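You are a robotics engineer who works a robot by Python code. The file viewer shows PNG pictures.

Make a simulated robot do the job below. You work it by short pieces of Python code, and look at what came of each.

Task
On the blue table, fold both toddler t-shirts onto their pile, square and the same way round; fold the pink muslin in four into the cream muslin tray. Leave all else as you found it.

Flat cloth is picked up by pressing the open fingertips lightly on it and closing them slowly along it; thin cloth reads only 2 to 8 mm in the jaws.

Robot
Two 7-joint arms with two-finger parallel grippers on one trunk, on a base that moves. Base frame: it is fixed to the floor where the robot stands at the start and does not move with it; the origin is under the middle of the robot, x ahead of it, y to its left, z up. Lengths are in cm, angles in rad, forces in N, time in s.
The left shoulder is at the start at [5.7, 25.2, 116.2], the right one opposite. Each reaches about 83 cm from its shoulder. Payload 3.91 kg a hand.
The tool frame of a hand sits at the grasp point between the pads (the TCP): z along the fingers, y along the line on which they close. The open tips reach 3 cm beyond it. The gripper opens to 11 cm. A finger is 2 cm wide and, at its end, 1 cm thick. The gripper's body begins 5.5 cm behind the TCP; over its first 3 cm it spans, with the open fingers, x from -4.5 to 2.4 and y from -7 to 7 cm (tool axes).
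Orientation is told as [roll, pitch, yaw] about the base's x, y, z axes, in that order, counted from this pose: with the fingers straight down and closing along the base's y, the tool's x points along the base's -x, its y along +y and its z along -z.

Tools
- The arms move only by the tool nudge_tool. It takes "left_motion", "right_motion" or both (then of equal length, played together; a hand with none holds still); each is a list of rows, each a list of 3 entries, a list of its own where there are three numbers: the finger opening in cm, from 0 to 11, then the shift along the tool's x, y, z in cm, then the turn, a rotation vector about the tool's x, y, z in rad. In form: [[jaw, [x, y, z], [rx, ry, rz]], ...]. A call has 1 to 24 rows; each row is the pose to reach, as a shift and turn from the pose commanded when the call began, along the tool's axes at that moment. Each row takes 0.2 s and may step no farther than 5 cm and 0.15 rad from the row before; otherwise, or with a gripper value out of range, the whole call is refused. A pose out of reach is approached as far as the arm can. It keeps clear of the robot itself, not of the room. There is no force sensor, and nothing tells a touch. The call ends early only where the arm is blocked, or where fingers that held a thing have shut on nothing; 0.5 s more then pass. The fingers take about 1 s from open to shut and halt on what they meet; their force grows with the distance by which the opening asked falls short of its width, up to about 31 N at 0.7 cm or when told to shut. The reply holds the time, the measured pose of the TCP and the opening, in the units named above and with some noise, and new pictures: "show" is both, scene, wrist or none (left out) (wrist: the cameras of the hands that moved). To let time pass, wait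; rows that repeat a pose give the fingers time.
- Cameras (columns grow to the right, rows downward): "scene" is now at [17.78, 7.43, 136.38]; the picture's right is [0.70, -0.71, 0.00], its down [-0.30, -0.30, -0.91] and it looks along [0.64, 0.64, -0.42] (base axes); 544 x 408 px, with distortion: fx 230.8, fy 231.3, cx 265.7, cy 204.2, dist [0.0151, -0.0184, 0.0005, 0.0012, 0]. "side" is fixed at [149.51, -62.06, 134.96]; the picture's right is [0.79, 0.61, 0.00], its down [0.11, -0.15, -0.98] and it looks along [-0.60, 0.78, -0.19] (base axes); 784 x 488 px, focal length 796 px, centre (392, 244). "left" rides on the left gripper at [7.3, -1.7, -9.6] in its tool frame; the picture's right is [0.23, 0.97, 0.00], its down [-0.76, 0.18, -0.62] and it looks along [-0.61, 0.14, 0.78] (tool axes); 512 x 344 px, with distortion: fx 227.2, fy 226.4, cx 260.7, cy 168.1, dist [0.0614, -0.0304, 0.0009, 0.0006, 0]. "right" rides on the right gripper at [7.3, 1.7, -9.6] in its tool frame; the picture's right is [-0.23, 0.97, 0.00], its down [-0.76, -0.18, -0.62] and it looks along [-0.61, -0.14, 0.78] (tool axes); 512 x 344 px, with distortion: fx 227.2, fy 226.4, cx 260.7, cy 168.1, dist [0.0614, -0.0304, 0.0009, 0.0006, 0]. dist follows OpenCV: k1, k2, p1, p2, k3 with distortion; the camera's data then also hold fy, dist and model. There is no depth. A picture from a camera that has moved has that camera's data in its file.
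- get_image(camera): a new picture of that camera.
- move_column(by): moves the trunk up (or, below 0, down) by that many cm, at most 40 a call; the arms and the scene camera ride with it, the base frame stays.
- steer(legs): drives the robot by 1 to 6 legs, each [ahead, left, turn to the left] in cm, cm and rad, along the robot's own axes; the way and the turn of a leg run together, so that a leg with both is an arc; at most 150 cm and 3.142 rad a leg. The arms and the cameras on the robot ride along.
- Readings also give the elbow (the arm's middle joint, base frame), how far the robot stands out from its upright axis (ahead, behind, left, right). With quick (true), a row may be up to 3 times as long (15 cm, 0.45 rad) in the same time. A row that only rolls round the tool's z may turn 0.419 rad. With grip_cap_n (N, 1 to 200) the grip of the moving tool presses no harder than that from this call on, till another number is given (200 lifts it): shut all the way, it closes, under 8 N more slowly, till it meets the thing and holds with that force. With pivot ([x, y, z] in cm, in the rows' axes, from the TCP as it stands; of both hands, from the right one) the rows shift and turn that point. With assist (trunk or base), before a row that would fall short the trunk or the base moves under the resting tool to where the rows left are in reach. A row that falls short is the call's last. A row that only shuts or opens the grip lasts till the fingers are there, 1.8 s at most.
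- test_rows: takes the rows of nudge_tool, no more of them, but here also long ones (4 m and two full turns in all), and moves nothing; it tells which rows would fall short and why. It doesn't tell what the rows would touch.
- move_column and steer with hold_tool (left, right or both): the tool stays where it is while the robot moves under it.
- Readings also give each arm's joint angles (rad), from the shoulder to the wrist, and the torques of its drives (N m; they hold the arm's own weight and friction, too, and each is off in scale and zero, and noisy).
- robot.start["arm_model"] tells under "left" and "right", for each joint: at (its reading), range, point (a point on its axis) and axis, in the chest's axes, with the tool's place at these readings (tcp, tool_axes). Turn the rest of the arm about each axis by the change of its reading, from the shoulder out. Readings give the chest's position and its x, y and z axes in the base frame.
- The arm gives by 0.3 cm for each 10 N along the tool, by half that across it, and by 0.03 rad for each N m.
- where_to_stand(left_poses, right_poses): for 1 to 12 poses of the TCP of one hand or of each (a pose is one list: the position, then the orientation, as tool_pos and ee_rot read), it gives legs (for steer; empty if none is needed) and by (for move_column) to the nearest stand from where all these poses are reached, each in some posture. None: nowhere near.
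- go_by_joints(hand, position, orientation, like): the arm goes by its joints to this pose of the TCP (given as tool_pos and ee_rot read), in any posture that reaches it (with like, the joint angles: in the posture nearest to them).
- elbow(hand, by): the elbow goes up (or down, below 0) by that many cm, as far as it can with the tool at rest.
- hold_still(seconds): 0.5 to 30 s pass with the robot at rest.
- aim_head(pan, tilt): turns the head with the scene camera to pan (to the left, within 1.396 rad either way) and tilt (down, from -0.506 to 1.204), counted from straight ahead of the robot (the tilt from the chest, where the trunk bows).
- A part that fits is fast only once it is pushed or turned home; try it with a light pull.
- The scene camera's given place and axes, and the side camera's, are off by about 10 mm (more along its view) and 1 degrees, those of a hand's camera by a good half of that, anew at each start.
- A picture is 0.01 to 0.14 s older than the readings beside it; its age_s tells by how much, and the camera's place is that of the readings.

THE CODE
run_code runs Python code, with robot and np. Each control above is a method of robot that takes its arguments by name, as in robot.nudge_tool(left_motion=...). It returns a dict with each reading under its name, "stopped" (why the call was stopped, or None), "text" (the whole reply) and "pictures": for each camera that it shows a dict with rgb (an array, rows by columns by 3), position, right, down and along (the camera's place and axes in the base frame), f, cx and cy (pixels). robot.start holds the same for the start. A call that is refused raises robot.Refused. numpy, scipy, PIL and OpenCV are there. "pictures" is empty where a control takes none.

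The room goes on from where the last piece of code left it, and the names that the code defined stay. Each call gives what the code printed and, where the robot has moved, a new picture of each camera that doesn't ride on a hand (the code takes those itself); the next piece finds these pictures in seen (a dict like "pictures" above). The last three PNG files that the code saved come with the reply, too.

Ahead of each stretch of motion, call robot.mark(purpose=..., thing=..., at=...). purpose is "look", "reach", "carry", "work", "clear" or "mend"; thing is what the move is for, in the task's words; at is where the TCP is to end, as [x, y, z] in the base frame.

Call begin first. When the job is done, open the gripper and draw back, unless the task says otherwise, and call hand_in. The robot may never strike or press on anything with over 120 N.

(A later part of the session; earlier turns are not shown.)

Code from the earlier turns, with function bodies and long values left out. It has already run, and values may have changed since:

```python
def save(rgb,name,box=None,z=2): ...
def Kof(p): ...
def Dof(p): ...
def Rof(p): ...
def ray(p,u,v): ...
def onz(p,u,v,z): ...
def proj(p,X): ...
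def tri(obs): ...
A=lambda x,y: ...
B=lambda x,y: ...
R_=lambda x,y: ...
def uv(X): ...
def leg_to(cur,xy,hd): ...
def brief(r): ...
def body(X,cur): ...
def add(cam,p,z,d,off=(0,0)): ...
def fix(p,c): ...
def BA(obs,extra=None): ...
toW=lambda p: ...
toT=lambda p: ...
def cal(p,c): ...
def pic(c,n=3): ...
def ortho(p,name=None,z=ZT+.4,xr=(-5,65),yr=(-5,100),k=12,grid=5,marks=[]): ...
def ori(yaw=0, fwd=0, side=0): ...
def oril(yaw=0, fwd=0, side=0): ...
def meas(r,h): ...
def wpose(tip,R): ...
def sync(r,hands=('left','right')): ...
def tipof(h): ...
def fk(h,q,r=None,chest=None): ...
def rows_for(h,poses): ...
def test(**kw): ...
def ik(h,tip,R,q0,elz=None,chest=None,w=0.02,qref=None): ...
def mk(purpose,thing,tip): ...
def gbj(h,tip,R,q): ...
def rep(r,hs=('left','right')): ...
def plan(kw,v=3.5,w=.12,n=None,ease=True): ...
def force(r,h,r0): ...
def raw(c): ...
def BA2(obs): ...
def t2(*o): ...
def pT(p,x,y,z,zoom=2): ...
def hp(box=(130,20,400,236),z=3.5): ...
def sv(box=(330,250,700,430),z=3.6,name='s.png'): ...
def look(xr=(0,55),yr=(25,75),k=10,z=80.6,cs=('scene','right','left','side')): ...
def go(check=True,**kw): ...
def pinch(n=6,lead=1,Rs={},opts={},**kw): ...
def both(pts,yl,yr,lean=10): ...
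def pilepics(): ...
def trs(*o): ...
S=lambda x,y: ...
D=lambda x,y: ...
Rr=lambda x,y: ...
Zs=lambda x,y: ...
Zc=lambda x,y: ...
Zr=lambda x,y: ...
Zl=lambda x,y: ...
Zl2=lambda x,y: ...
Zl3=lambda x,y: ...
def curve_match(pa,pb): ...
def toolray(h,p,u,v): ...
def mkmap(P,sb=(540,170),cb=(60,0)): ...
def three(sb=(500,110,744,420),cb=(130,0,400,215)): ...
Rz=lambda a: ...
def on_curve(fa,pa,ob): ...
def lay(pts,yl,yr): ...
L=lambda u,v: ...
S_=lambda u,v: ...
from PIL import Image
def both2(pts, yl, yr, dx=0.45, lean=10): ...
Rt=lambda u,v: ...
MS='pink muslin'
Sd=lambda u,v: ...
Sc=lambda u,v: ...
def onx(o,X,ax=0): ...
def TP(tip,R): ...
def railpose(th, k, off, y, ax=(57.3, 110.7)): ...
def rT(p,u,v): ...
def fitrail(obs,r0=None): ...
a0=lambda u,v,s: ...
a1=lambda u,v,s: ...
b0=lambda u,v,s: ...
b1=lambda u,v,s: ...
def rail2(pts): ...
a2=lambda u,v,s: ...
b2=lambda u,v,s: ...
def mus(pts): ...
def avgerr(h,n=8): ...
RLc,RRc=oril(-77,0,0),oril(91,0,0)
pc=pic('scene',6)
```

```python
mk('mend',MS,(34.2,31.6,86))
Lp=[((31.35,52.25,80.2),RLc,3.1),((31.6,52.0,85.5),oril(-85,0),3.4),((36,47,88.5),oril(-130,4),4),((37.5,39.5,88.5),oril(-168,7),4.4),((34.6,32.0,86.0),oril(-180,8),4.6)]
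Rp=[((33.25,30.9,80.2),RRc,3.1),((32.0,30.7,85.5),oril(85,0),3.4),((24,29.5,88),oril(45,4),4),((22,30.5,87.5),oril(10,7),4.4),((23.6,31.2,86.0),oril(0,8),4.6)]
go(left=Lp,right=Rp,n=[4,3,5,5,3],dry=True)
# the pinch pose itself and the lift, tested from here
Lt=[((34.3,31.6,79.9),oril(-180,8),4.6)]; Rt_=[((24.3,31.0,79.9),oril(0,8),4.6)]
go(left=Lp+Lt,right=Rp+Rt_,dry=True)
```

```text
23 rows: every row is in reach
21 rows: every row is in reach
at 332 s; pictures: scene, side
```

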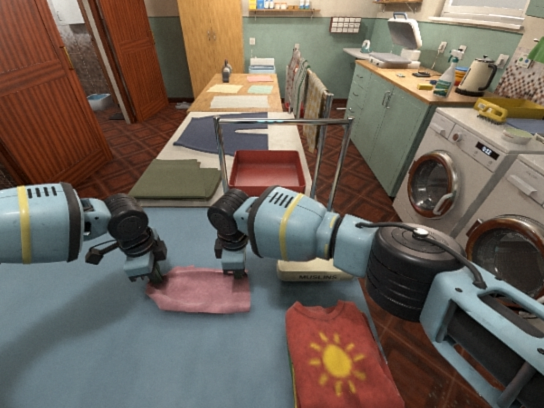

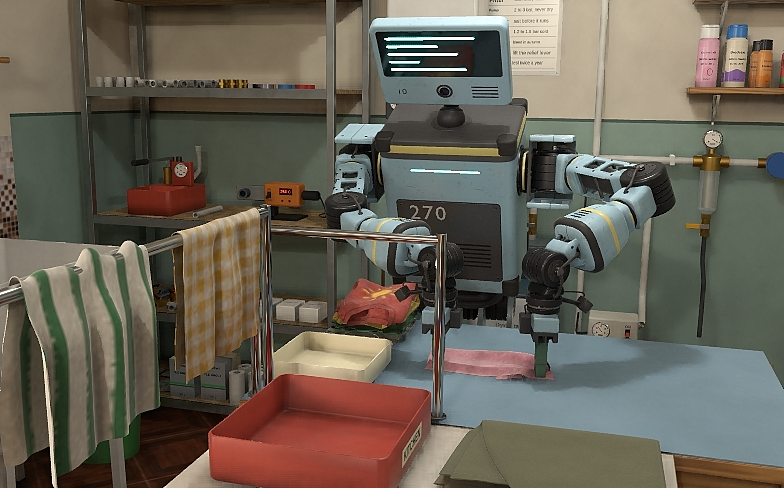

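```python
Lp[0]=((31.35,52.25,80.05),RLc,3.1); Rp[0]=((33.25,30.9,80.05),RRc,3.1)
r=go(left=Lp,right=Rp,n=[4,3,5,5,3])
pr=pic('right',5); pl=pic('left',5)
a=ortho(pl,None,80.2,(19,40),(24,42),36,grid=2); b=ortho(pr,None,80.2,(19,40),(24,42),36,grid=2)
Image.fromarray(np.hstack([np.array(a),np.array(b)])).save('t.png')
sv((400,290,590,400),6)
```

```text
left tip [34.63 31.96 85.98] err [ 0.03 -0.04 -0.02] rot [ 0.003 -0.002  0.002] jaw 4.65 q [ 1.99  0.26 -1.84  1.21  1.78 -1.4  -2.22] elb [ 18.  54. 115.]
right tip [23.58 31.13 86.  ] err [-0.02 -0.07 -0.  ] rot [-0.005  0.002 -0.001] jaw 4.65 q [ 1.72  0.02 -1.52  1.58  1.16 -1.61  1.54] elb [ 17.   1. 107.]
t 342.4 stopped None ["left joints allow a turn about the tool's z of: [0.698, -5.411]", "right joints allow a turn about the tool's z of: [1.745, -4.538]"]
at 342 s; pictures: scene, side, t.png, s.png
```

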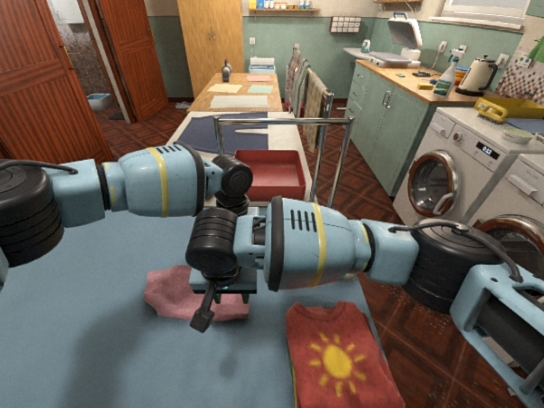

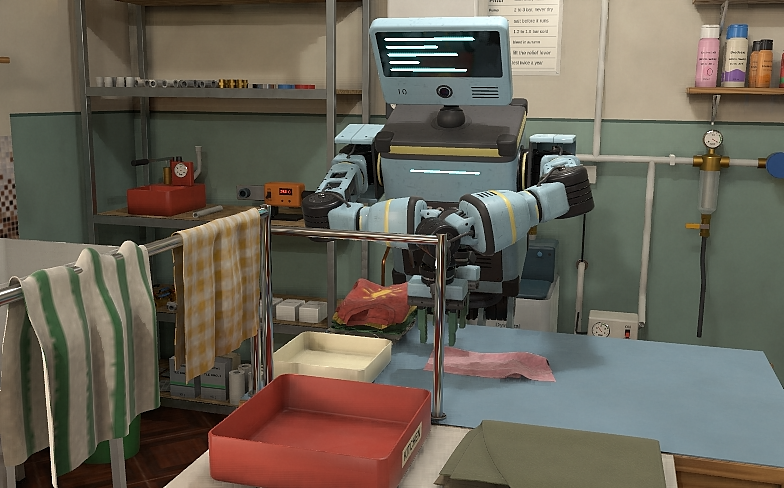

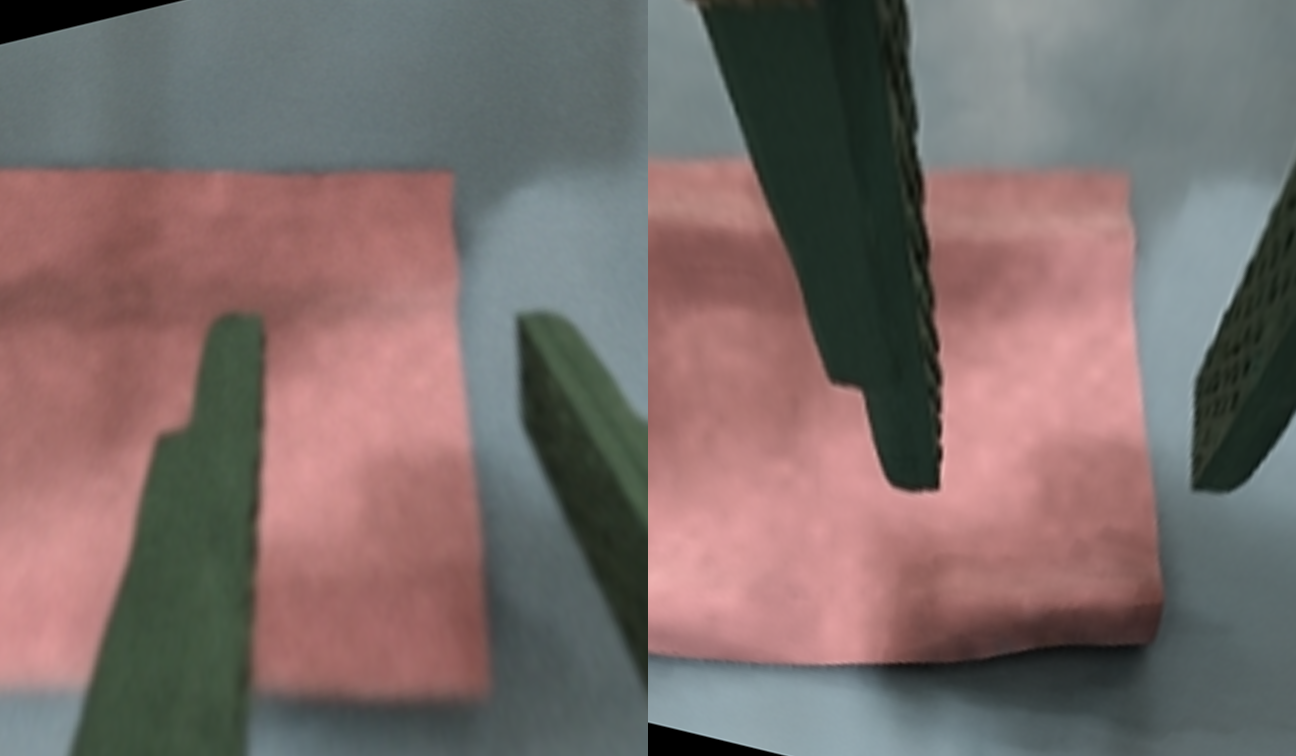

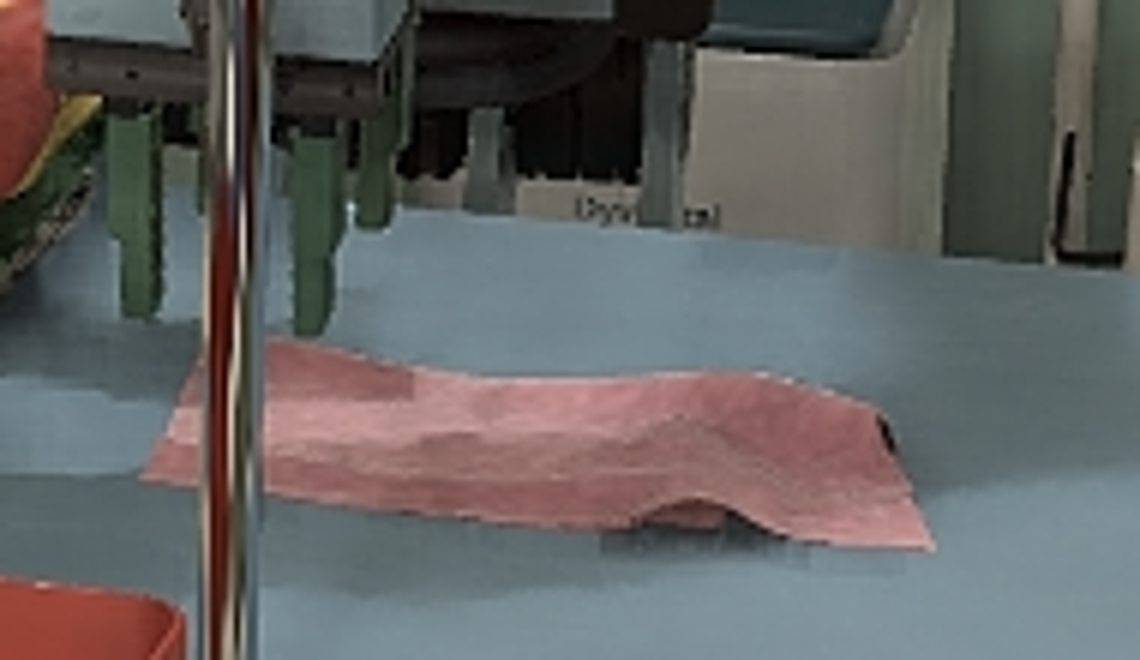

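```python
mk('reach',MS,(33.45,33.9,80.0))
RLe,RRe=oril(-177,8),oril(3,8)
r=go(left=[((33.7,33.0,82.6),RLe,5.2),((33.45,33.1,80.0),RLe,5.2)],right=[((23.7,31.6,82.6),RRe,5.2),((23.9,31.65,80.0),RRe,5.2)],n=[2,3])
hp((110,20,420,236),3)
```

```text
left tip [33.5  33.08 80.4 ] err [ 0.05 -0.02  0.4 ] rot [ 0.007 -0.006  0.001] jaw 5.18 q [ 1.91  0.28 -1.9   1.23  1.73 -1.3  -2.16] elb [ 18.  55. 113.]
right tip [23.89 31.61 80.32] err [-0.01 -0.04  0.32] rot [ 0.    -0.001 -0.002] jaw 5.15 q [ 1.64  0.01 -1.59  1.5   1.07 -1.51  1.46] elb [ 16.   1. 104.]
t 343.8 stopped None ["left joints allow a turn about the tool's z of: [0.698, -5.411]", "right joints allow a turn about the tool's z of: [2.094, -4.538]"]
at 344 s; pictures: scene, side, h.png
```

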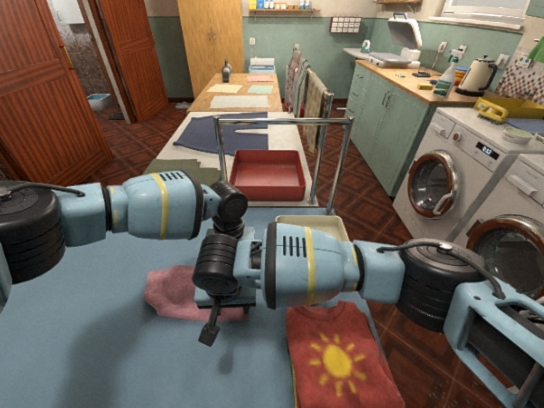

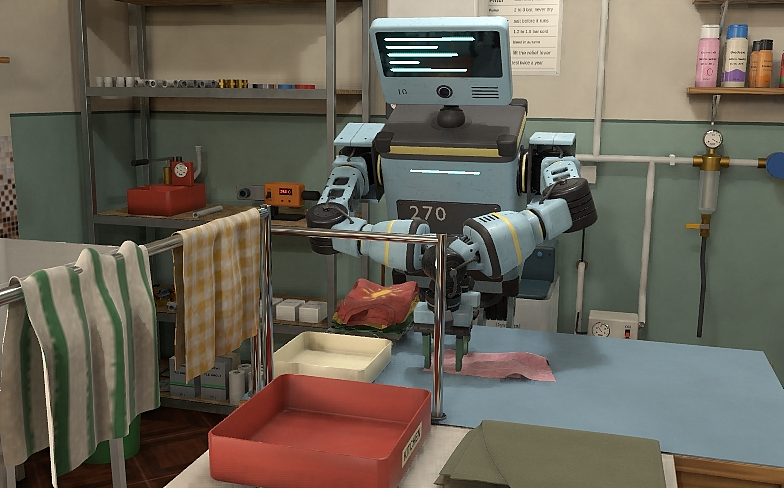

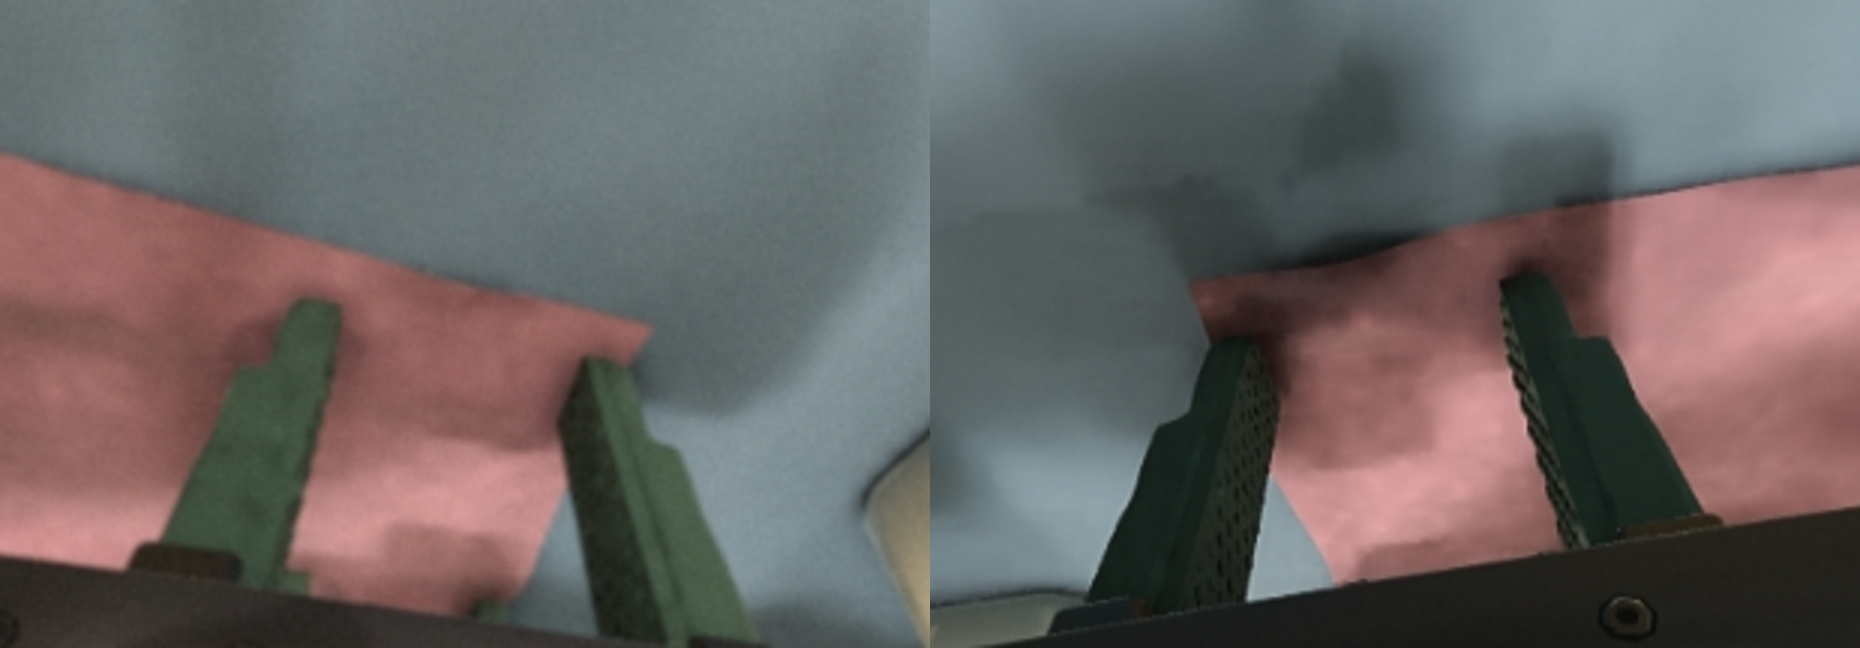

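```python
r=go(left=[((33.43,33.4,79.95),RLe,3.4)],right=[((23.88,31.95,79.95),RRe,3.4)],n=[3],ease=False)
hp((110,20,420,236),3); sv((410,325,570,400),8)
```

```text
left tip [33.48 33.31 80.38] err [ 0.05 -0.09  0.43] rot [ 0.005 -0.005  0.003] jaw 3.19 q [ 1.92  0.28 -1.89  1.24  1.73 -1.3  -2.16] elb [ 17.  55. 113.]
right tip [23.86 31.87 80.33] err [-0.02 -0.08  0.38] rot [-0.003 -0.006  0.002] jaw 3.19 q [ 1.64 -0.   -1.59  1.49  1.07 -1.51  1.46] elb [ 16.   1. 104.]
t 344.7 stopped None ["left joints allow a turn about the tool's z of: [0.698, -5.411]", "right joints allow a turn about the tool's z of: [2.094, -4.538]"]
at 345 s; pictures: scene, side, h.png, s.png
```

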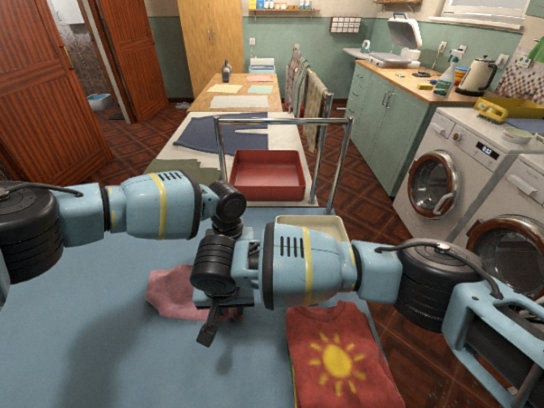

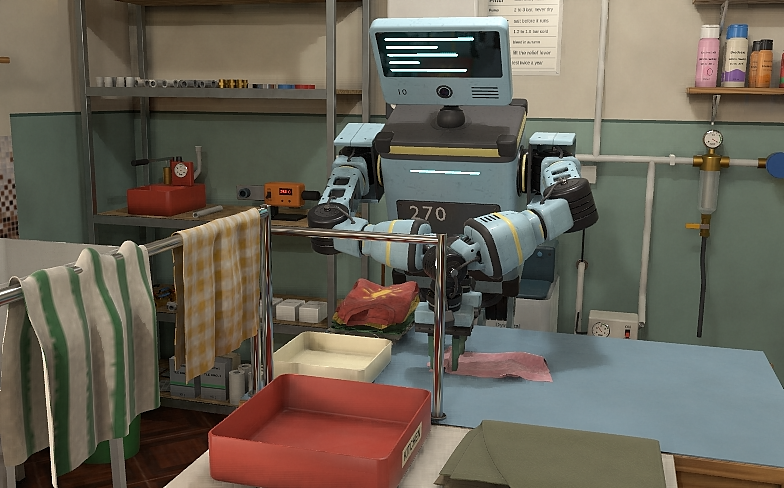

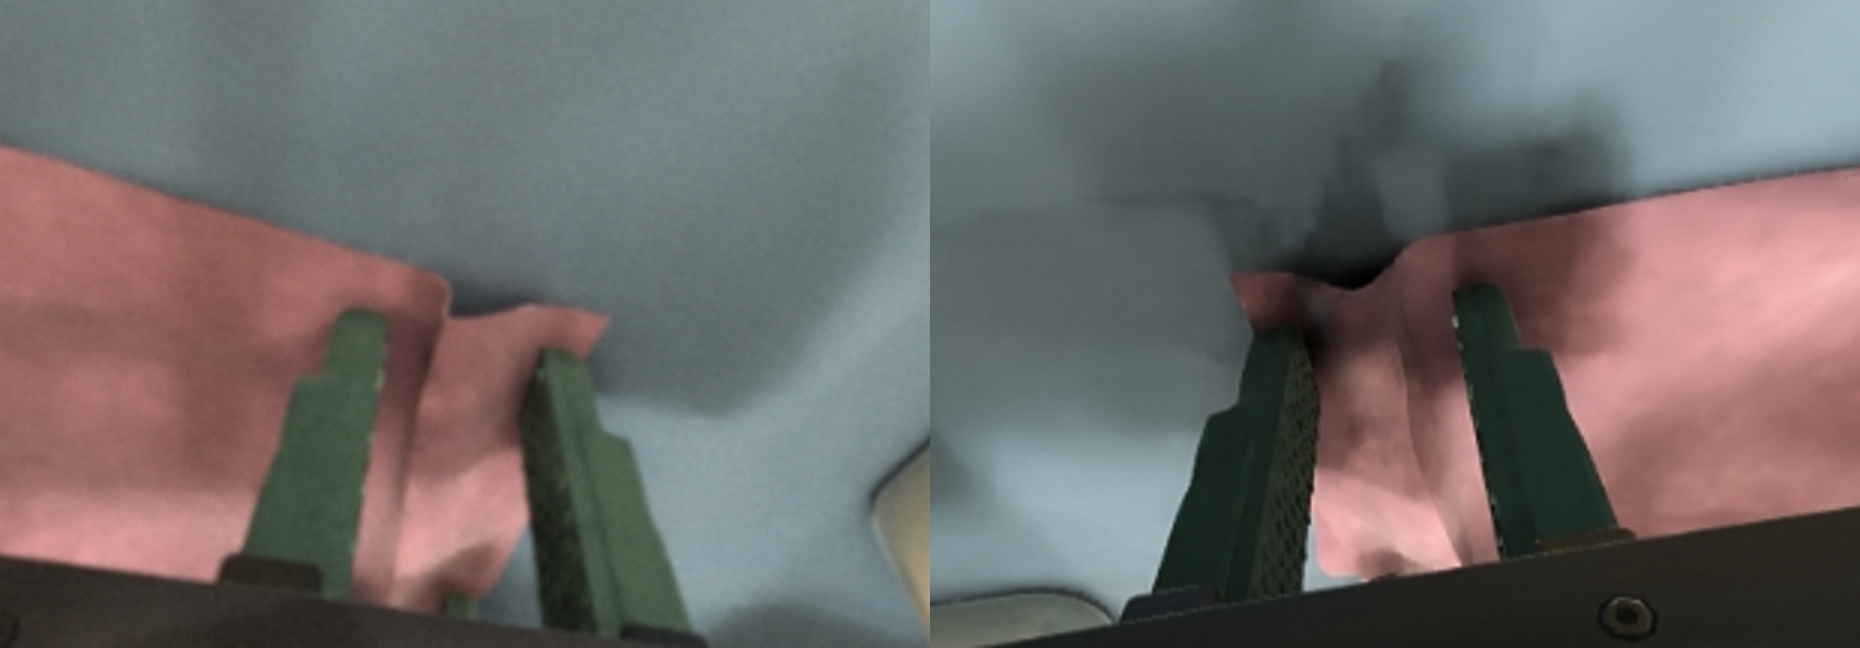

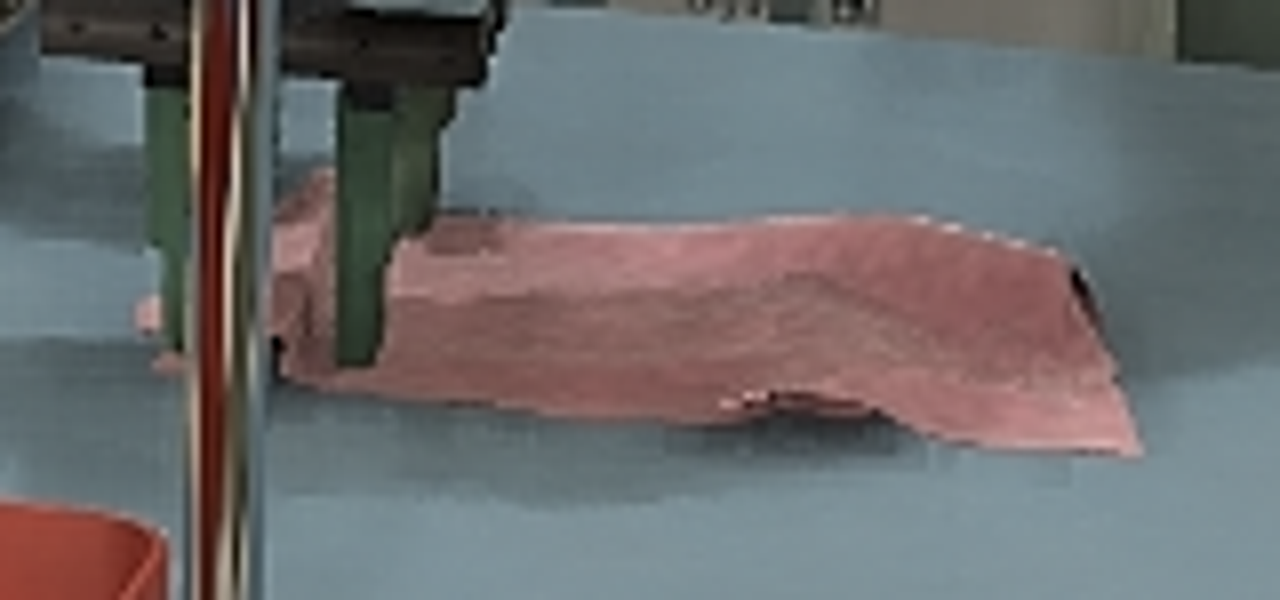

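```python
r=pinch(n=6,lead=0,left=(33.4,34.0,79.95),right=(23.85,32.55,79.95))
hp((110,20,420,236),3)
```

```text
left tip [33.43 33.74 80.42] err [ 0.03 -0.26  0.47] rot [-0.004 -0.001 -0.007] jaw 0.22 q [ 1.91  0.3  -1.89  1.24  1.73 -1.3  -2.18] elb [ 17.  56. 112.]
right tip [23.91 32.39 80.31] err [ 0.06 -0.16  0.36] rot [-0.002 -0.003  0.005] jaw 0.22 q [ 1.64 -0.02 -1.59  1.47  1.07 -1.51  1.45] elb [ 16.   2. 104.]
t 346.6 stopped None ["left joints allow a turn about the tool's z of: [0.698, -5.411]", "right joints allow a turn about the tool's z of: [2.094, -4.538]"]
at 347 s; pictures: scene, side, h.png
```

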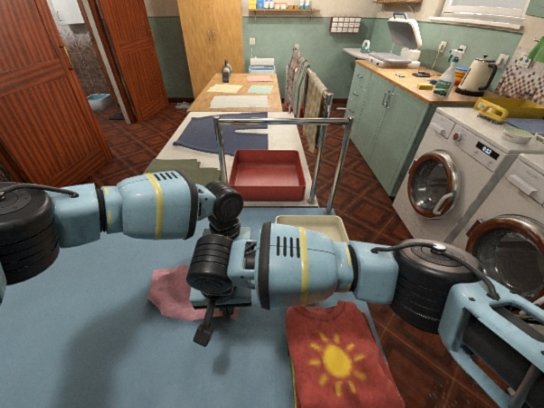

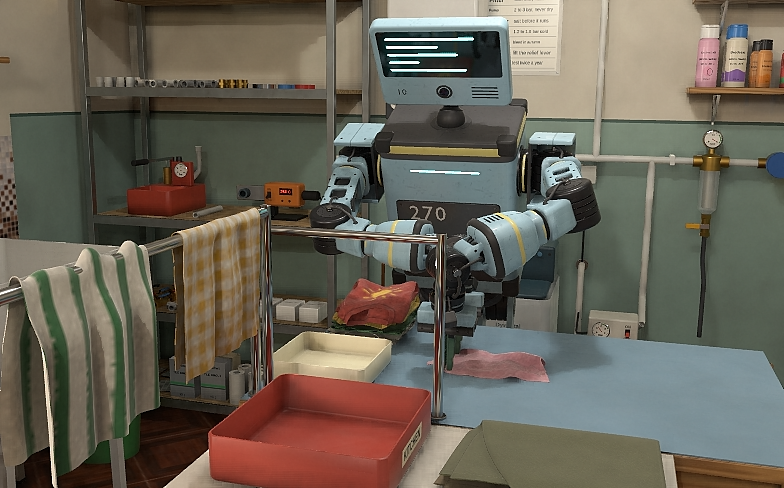

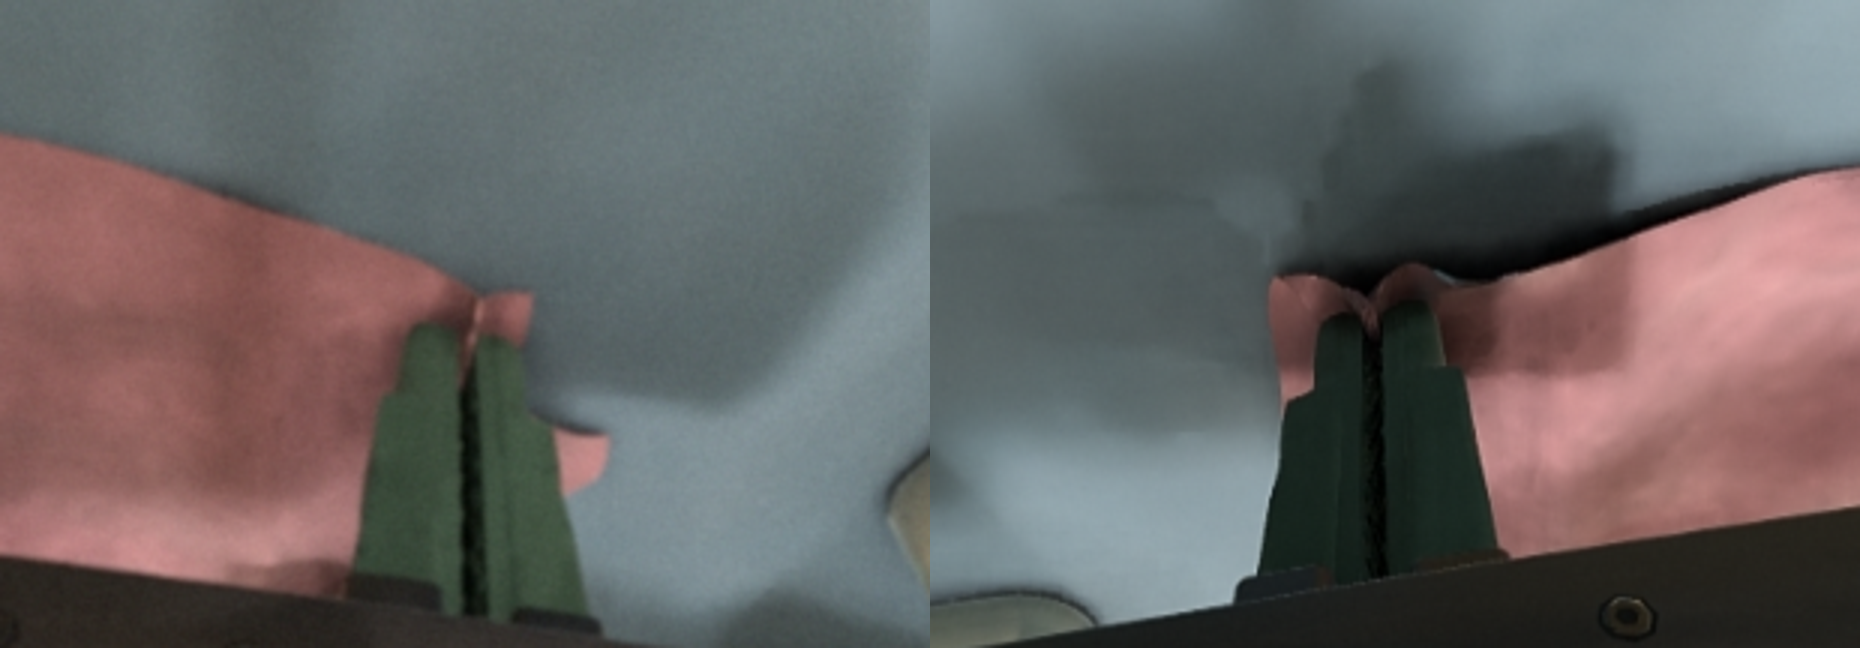

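```python
mk('carry',MS,(45,16.5,104))
r=go(left=[((33.4,34.6,83),RLe,0),((33.4,36,87),RLe,0)],right=[((23.85,33.2,83),RRe,0),((23.85,34.8,87),RRe,0)],n=[3,3])
hp((110,0,420,236),3); sv((410,290,570,400),7)
```

```text
left tip [33.37 36.03 87.07] err [-0.03  0.03  0.07] rot [-0.     0.003 -0.005] jaw 0.22 q [ 2.03  0.39 -1.85  1.36  1.78 -1.39 -2.17] elb [ 17.  59. 116.]
right tip [23.84 34.78 87.01] err [-0.01 -0.02  0.01] rot [ 0.002 -0.001  0.004] jaw 0.22 q [ 1.73 -0.08 -1.51  1.47  1.16 -1.61  1.47] elb [ 17.   4. 108.]
t 348.8 stopped None ["left joints allow a turn about the tool's z of: [0.698, -5.411]", "right joints allow a turn about the tool's z of: [1.92, -4.538]"]
at 349 s; pictures: scene, side, h.png, s.png
```

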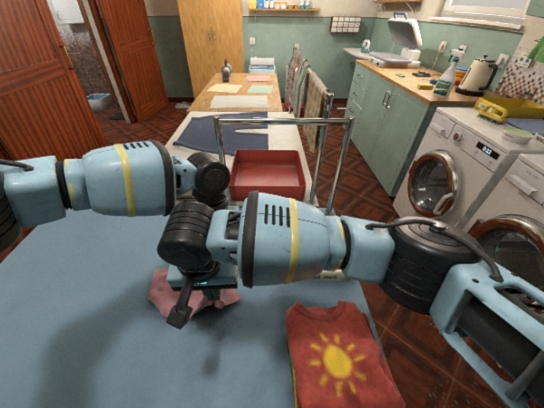

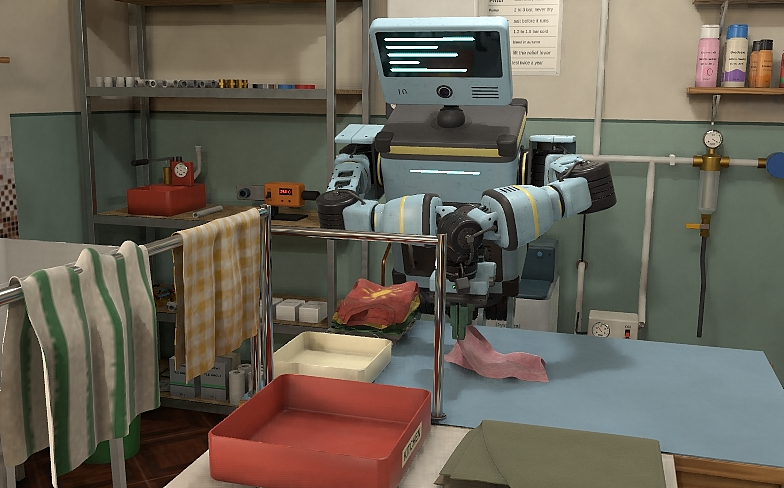

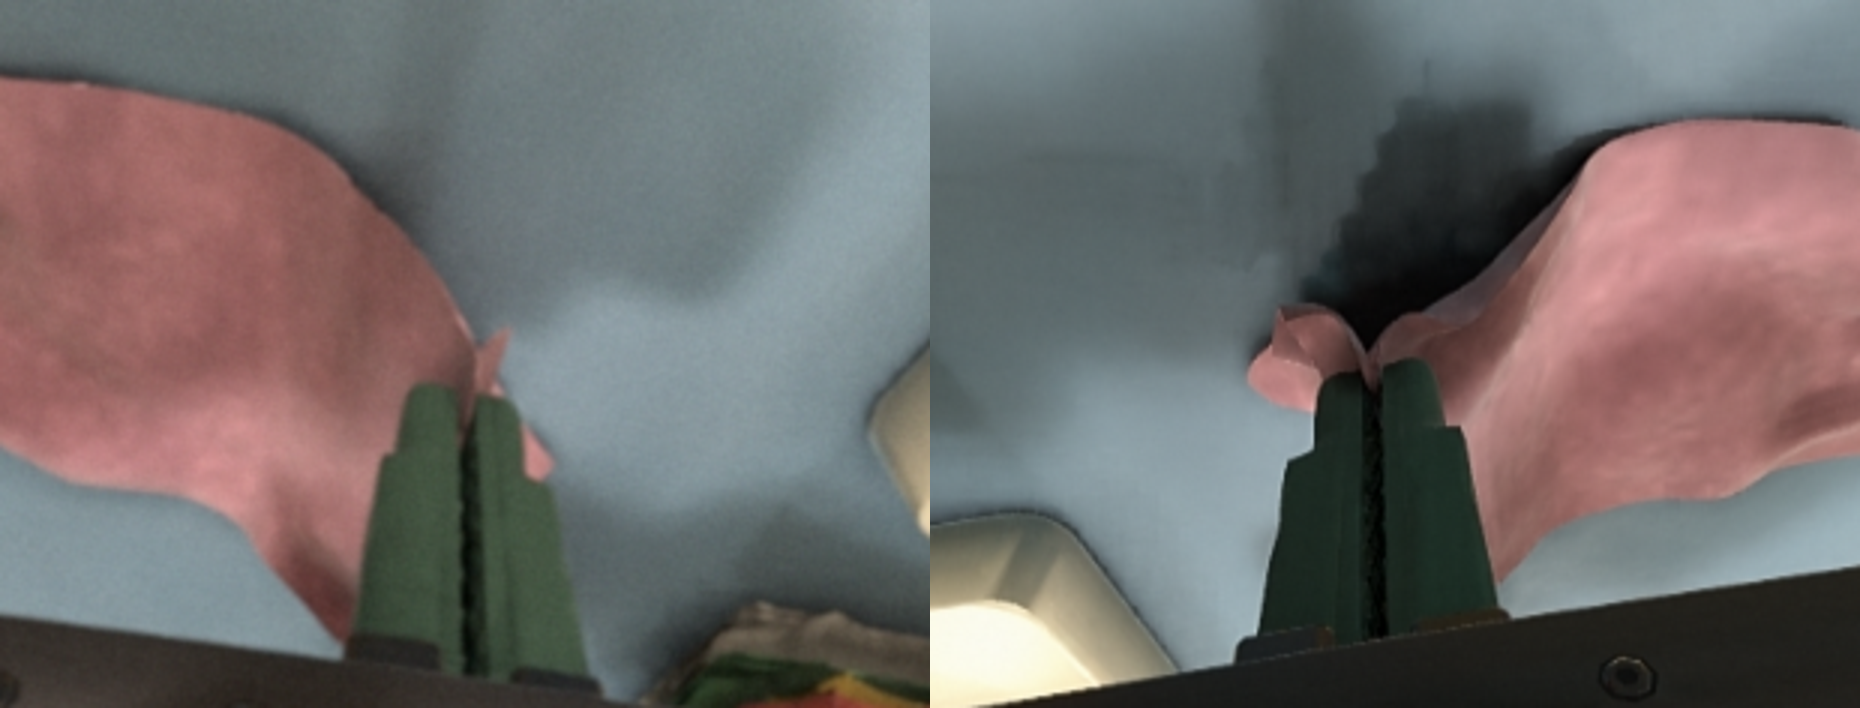

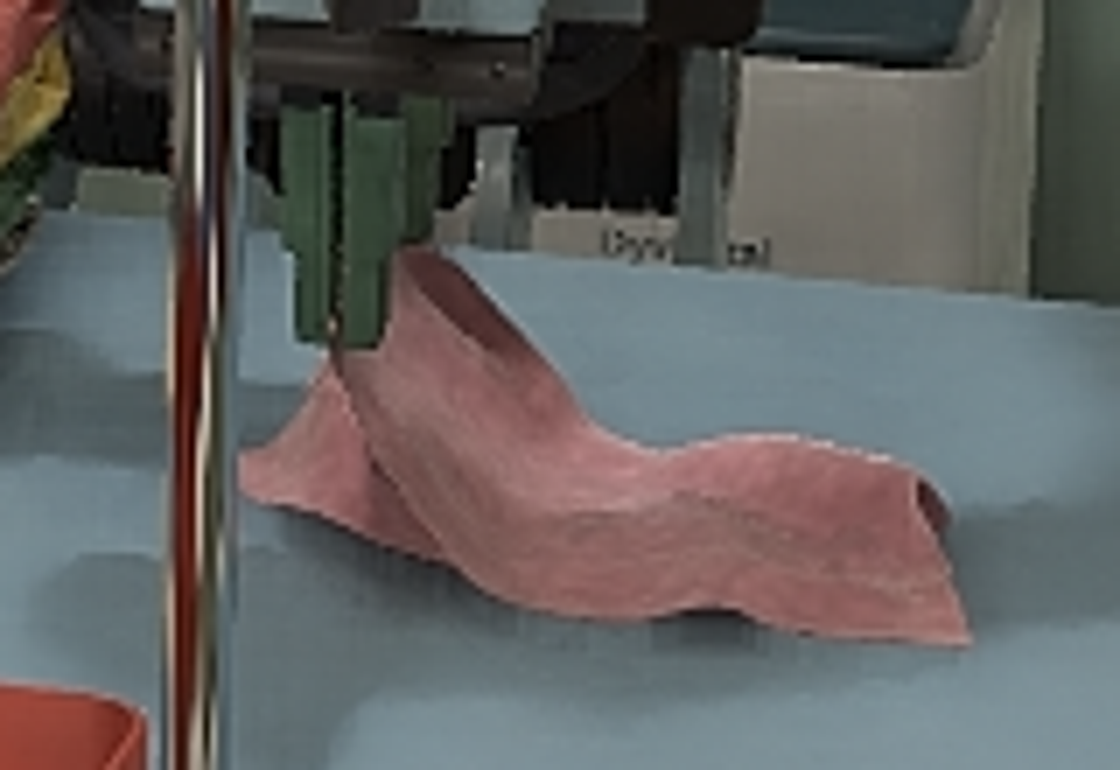

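```python
mk('mend',MS,(34.8,31.6,80.2))
Lp=[((34.4,34.4,83),RLe,0),((34.8,33.6,80.25),RLe,0),((34.8,31.5,80.2),RLe,4.8),((35.2,32.5,85.5),RLe,4.4)]
Rp=[((24.4,33.0,83.6),RRe,0),((24.2,32.2,83),RRe,2.8),((23.0,31,86),RRe,3.0),((22.5,30.5,87),RRe,3.0)]
r=go(left=Lp,right=Rp,n=[2,3,4,3],quiet=True)
Lq=[((37.5,41,88.5),oril(-165,7),4),((35.5,50,88.5),oril(-125,4),3.4),((32.5,53.0,86.5),oril(-85,0,4),3.0)]
Rq=[((23,29.5,88),oril(18,6),3.0),((27,29,88.5),oril(55,4),3.0),((33.6,30.2,86.5),oril(90,0,-4),3.0)]
r=go(left=Lq,right=Rq,n=[3,5,5])
sv((400,300,590,400),6); look((14,44),(22,60),17,80.2)
```

```text
left tip [32.55 52.96 86.56] err [ 0.05 -0.04  0.06] rot [-0.002 -0.002 -0.002] jaw 2.94 q [ 2.15  0.85 -2.02  1.7   1.58 -1.18 -0.65] elb [  9.  72. 119.]
right tip [33.56 30.13 86.5 ] err [-0.04 -0.07 -0.  ] rot [ 0.    -0.001  0.005] jaw 3.05 q [ 1.83 -0.05 -1.56  1.12  1.35 -1.49 -0.4 ] elb [ 17.   3. 111.]
t 354.9 stopped None ["left joints allow a turn about the tool's z of: [2.269, -3.665]", "right joints allow a turn about the tool's z of: [3.491, -2.618]"]
at 355 s; pictures: scene, side, s.png, t.png
```

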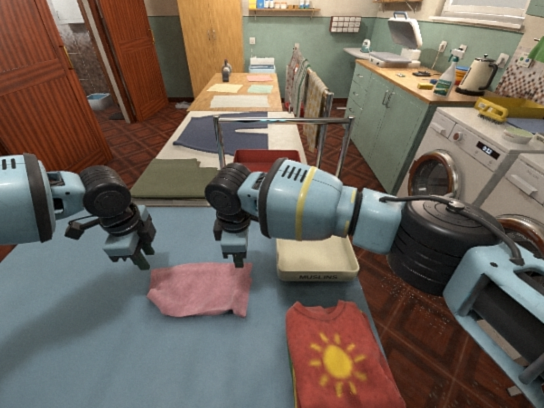

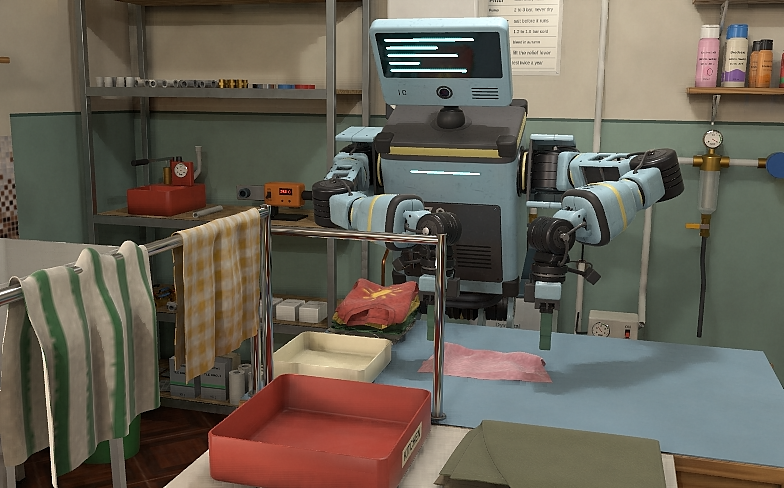

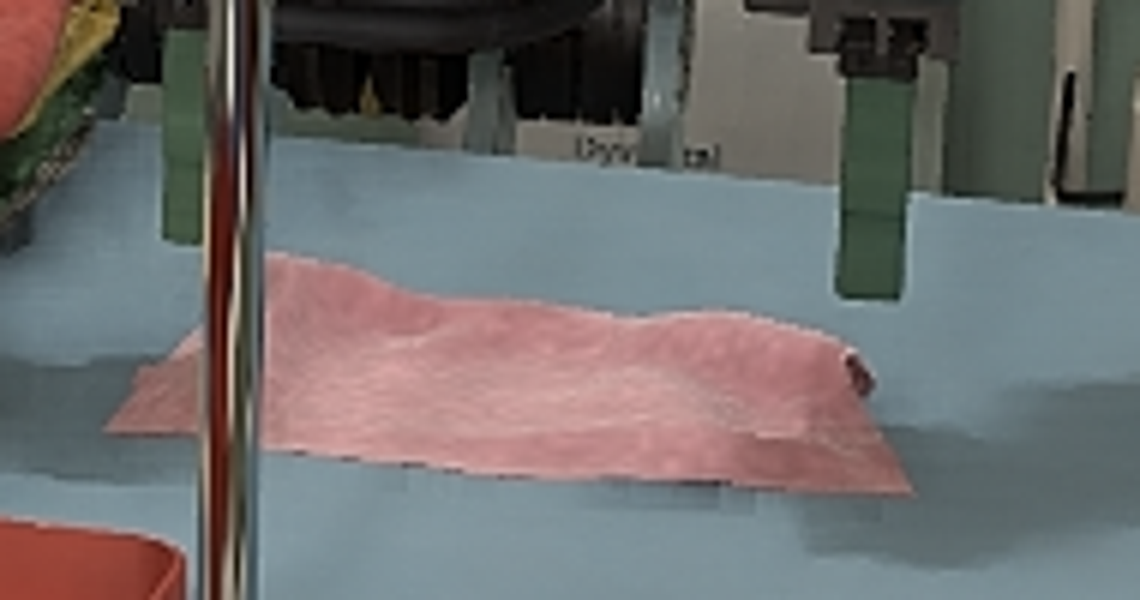

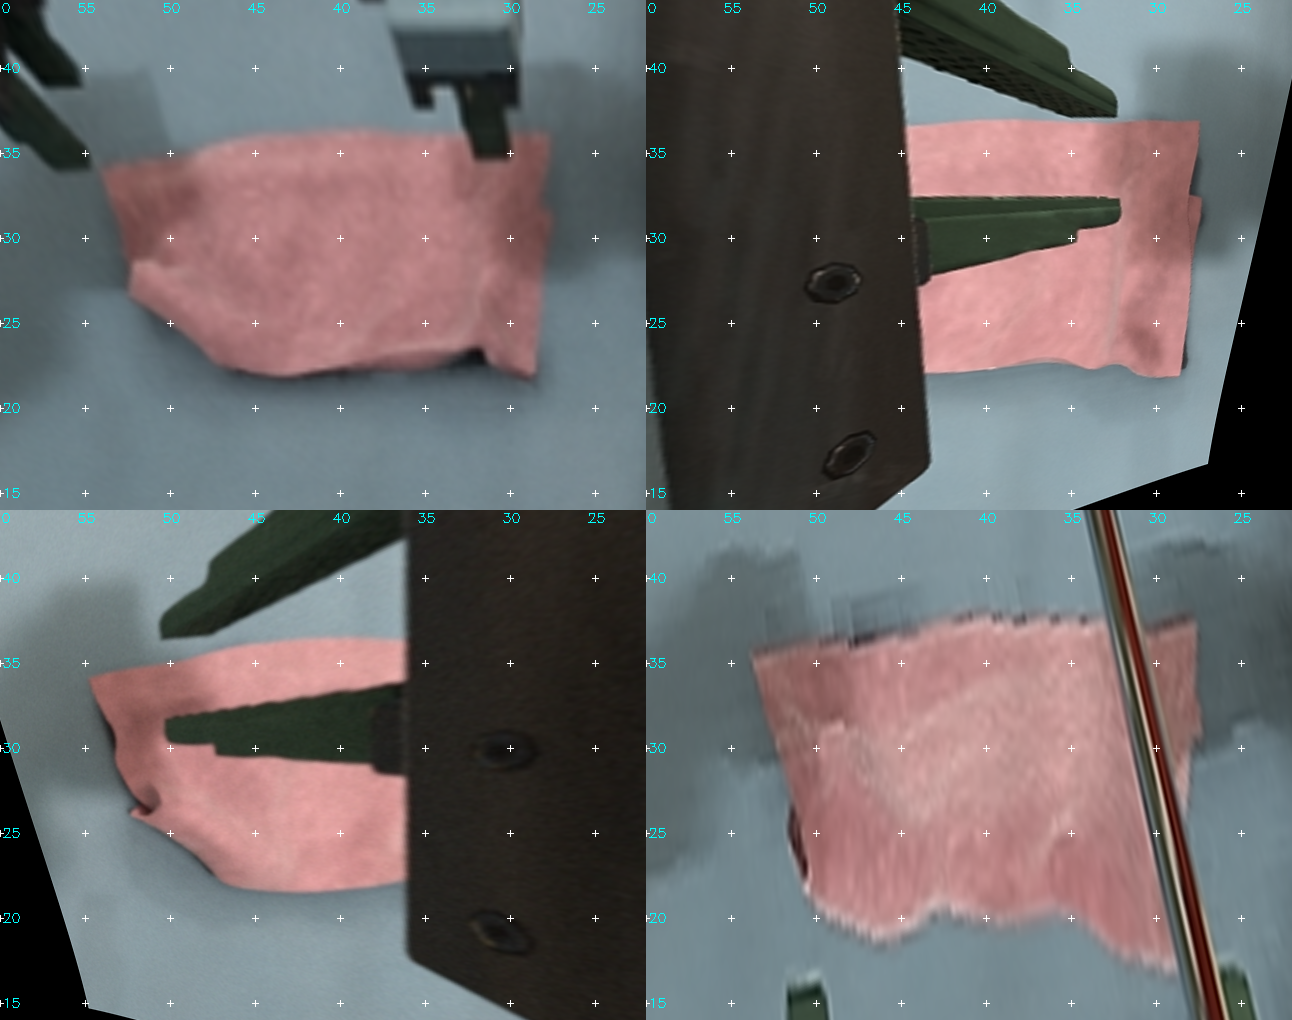

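```python
mk('mend',MS,(32.5,51.8,79.8))
RLc,RRc=oril(-78,0,0),oril(90,0,0)
r=go(left=[((32.5,51.85,82.5),RLc,2.9),((32.45,51.8,79.8),RLc,2.9)],right=[((34.6,29.9,82.5),RRc,2.9),((34.7,29.9,79.8),RRc,2.9)],n=[3,3])
p1=[pic('left'),pic('right')]
r=pinch(n=6,left=(31.95,51.7,79.8),right=(34.2,29.9,79.8))
p2=[pic('left'),pic('right')]
cr=lambda p:p['rgb'][20:236,130:400]
Image.fromarray(np.vstack([np.hstack([cr(p) for p in p1]),np.hstack([cr(p) for p in p2])]).astype(np.uint8)).resize((1350,1080),Image.LANCZOS).save('h.png')
```

```text
left tip [32.51 51.76 80.24] err [ 0.06 -0.04  0.44] rot [ 0.006 -0.002 -0.002] jaw 2.91 q [ 2.01  0.76 -2.02  1.56  1.58 -1.13 -0.56] elb [ 11.  70. 115.]
right tip [34.54 29.95 80.2 ] err [-0.16  0.05  0.4 ] rot [0.    0.    0.004] jaw 2.66 q [ 1.73 -0.14 -1.6   0.86  1.36 -1.41 -0.56] elb [ 16.   6. 108.]
t 356.7 stopped None ["left joints allow a turn about the tool's z of: [2.443, -3.491]", "right joints allow a turn about the tool's z of: [3.665, -2.443]"]
left tip [32.11 51.68 80.25] err [ 0.16 -0.02  0.45] rot [ 0.001 -0.005 -0.002] jaw 0.2 q [ 2.01  0.77 -2.02  1.58  1.57 -1.13 -0.55] elb [ 11.  70. 115.]
right tip [34.21 29.95 80.23] err [0.01 0.05 0.43] rot [-0.003  0.002 -0.002] jaw 0.2 q [ 1.73 -0.13 -1.6   0.88  1.36 -1.42 -0.54] elb [ 16.   6. 108.]
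t 359.1 stopped None ["left joints allow a turn about the tool's z of: [2.443, -3.491]", "right joints allow a turn about the tool's z of: [3.665, -2.443]"]
at 359 s; pictures: scene, side, h.png
```

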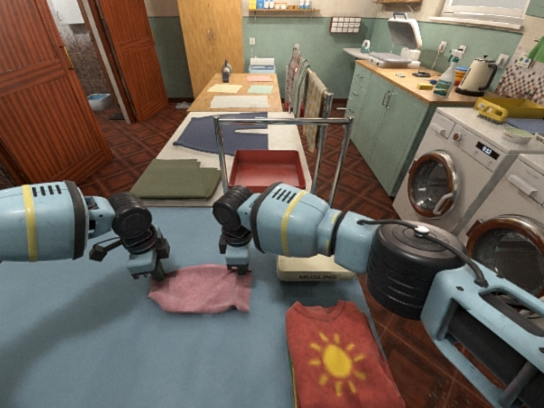

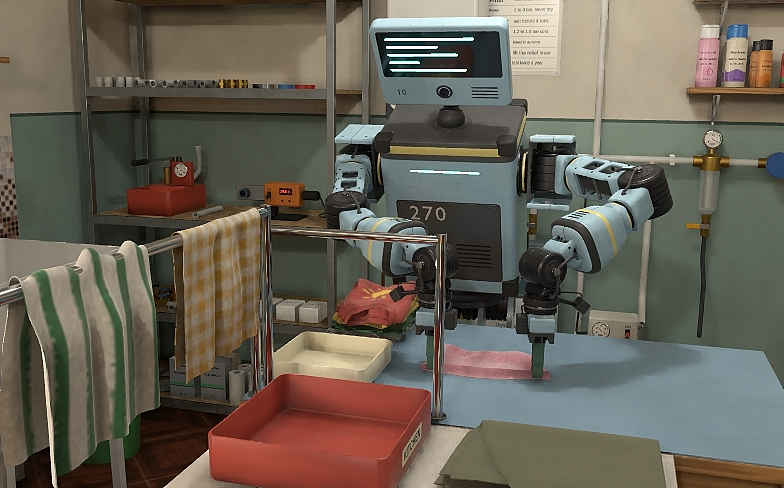

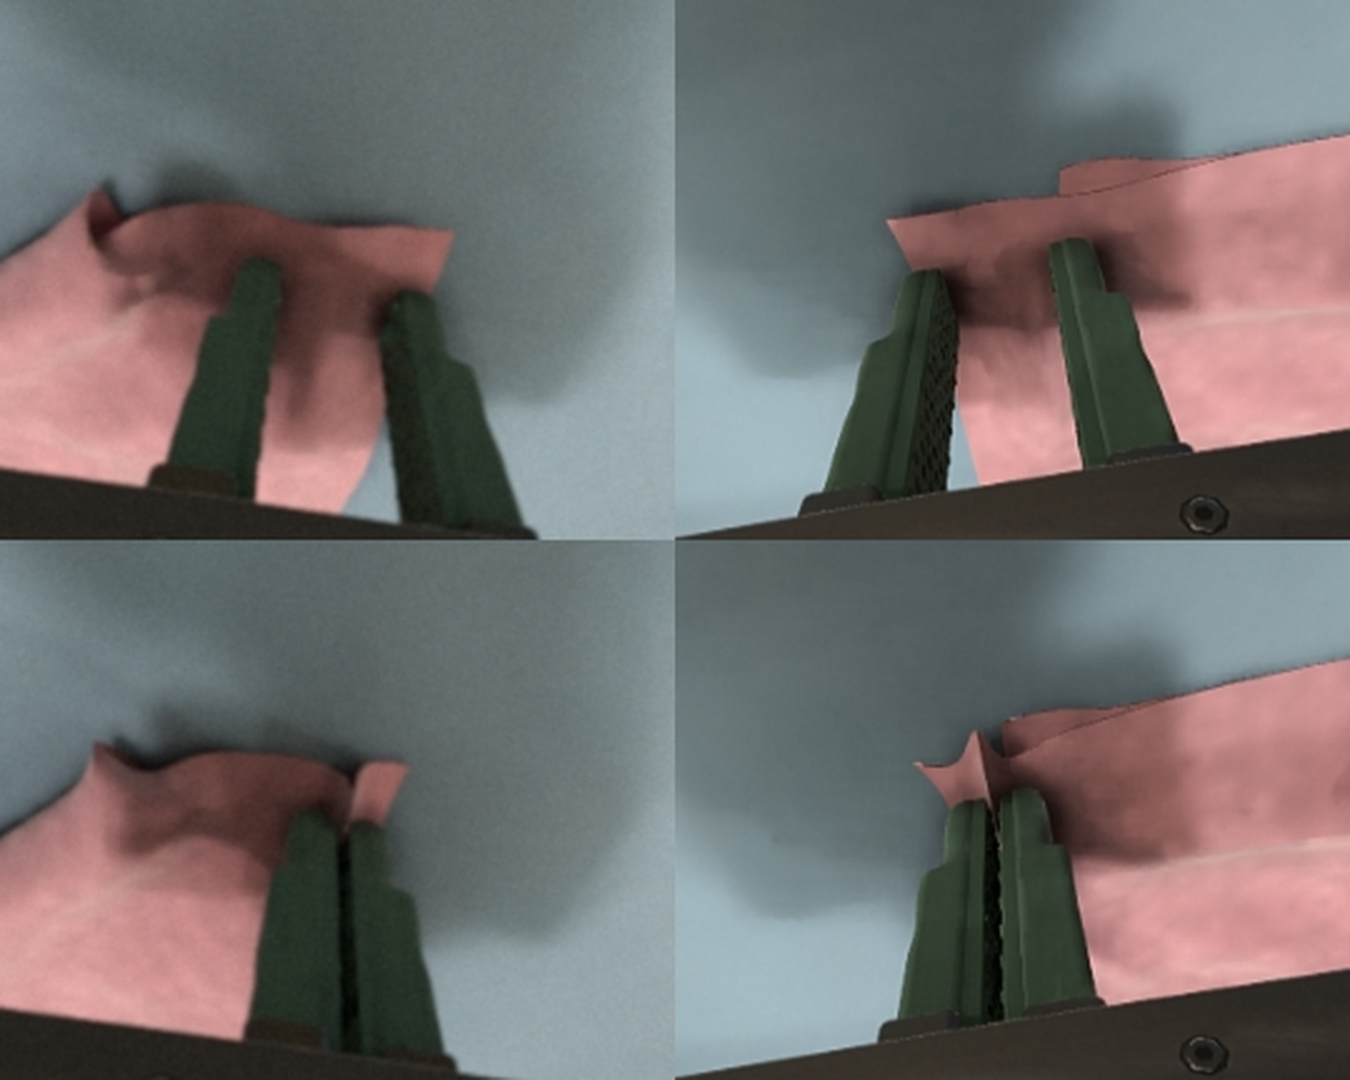

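```python
def mus(pts):
    # (x,z,tilt,jaw)
    return dict(left=[((p[0]+0.3,52.2,p[1]),oril(-90,0,p[2]),p[3]) for p in pts],right=[((p[0],29.9,p[1]),oril(90,0,-p[2]),p[3]) for p in pts])
W=mus([(31,85,3,0),(27,92,6,0),(27.5,100,9,0),(34,106.5,12,0)])
r=go(n=[3,3,3,4],**W)
sv((390,210,610,400),5)
pc=pic('scene'); save(pc['rgb'],'c.png',(70,130,290,330),5)
hp((110,0,420,236),3)
```

```text
left tip [ 34.26  52.16 106.53] err [-0.04 -0.04  0.03] rot [-0.005  0.003 -0.002] jaw 0.2 q [ 2.47  0.87 -1.87  1.71  1.73 -1.46 -0.76] elb [  6.  72. 126.]
right tip [ 33.87  29.96 106.56] err [-0.13  0.06  0.06] rot [0.002 0.002 0.002] jaw 0.2 q [ 2.13 -0.03 -1.39  1.23  1.44 -1.72 -0.34] elb [ 18.   2. 121.]
t 362.1 stopped None ["left joints allow a turn about the tool's z of: [2.269, -3.84]", "right joints allow a turn about the tool's z of: [3.316, -2.618]"]
at 363 s; pictures: scene, side, s.png, c.png, h.png
```

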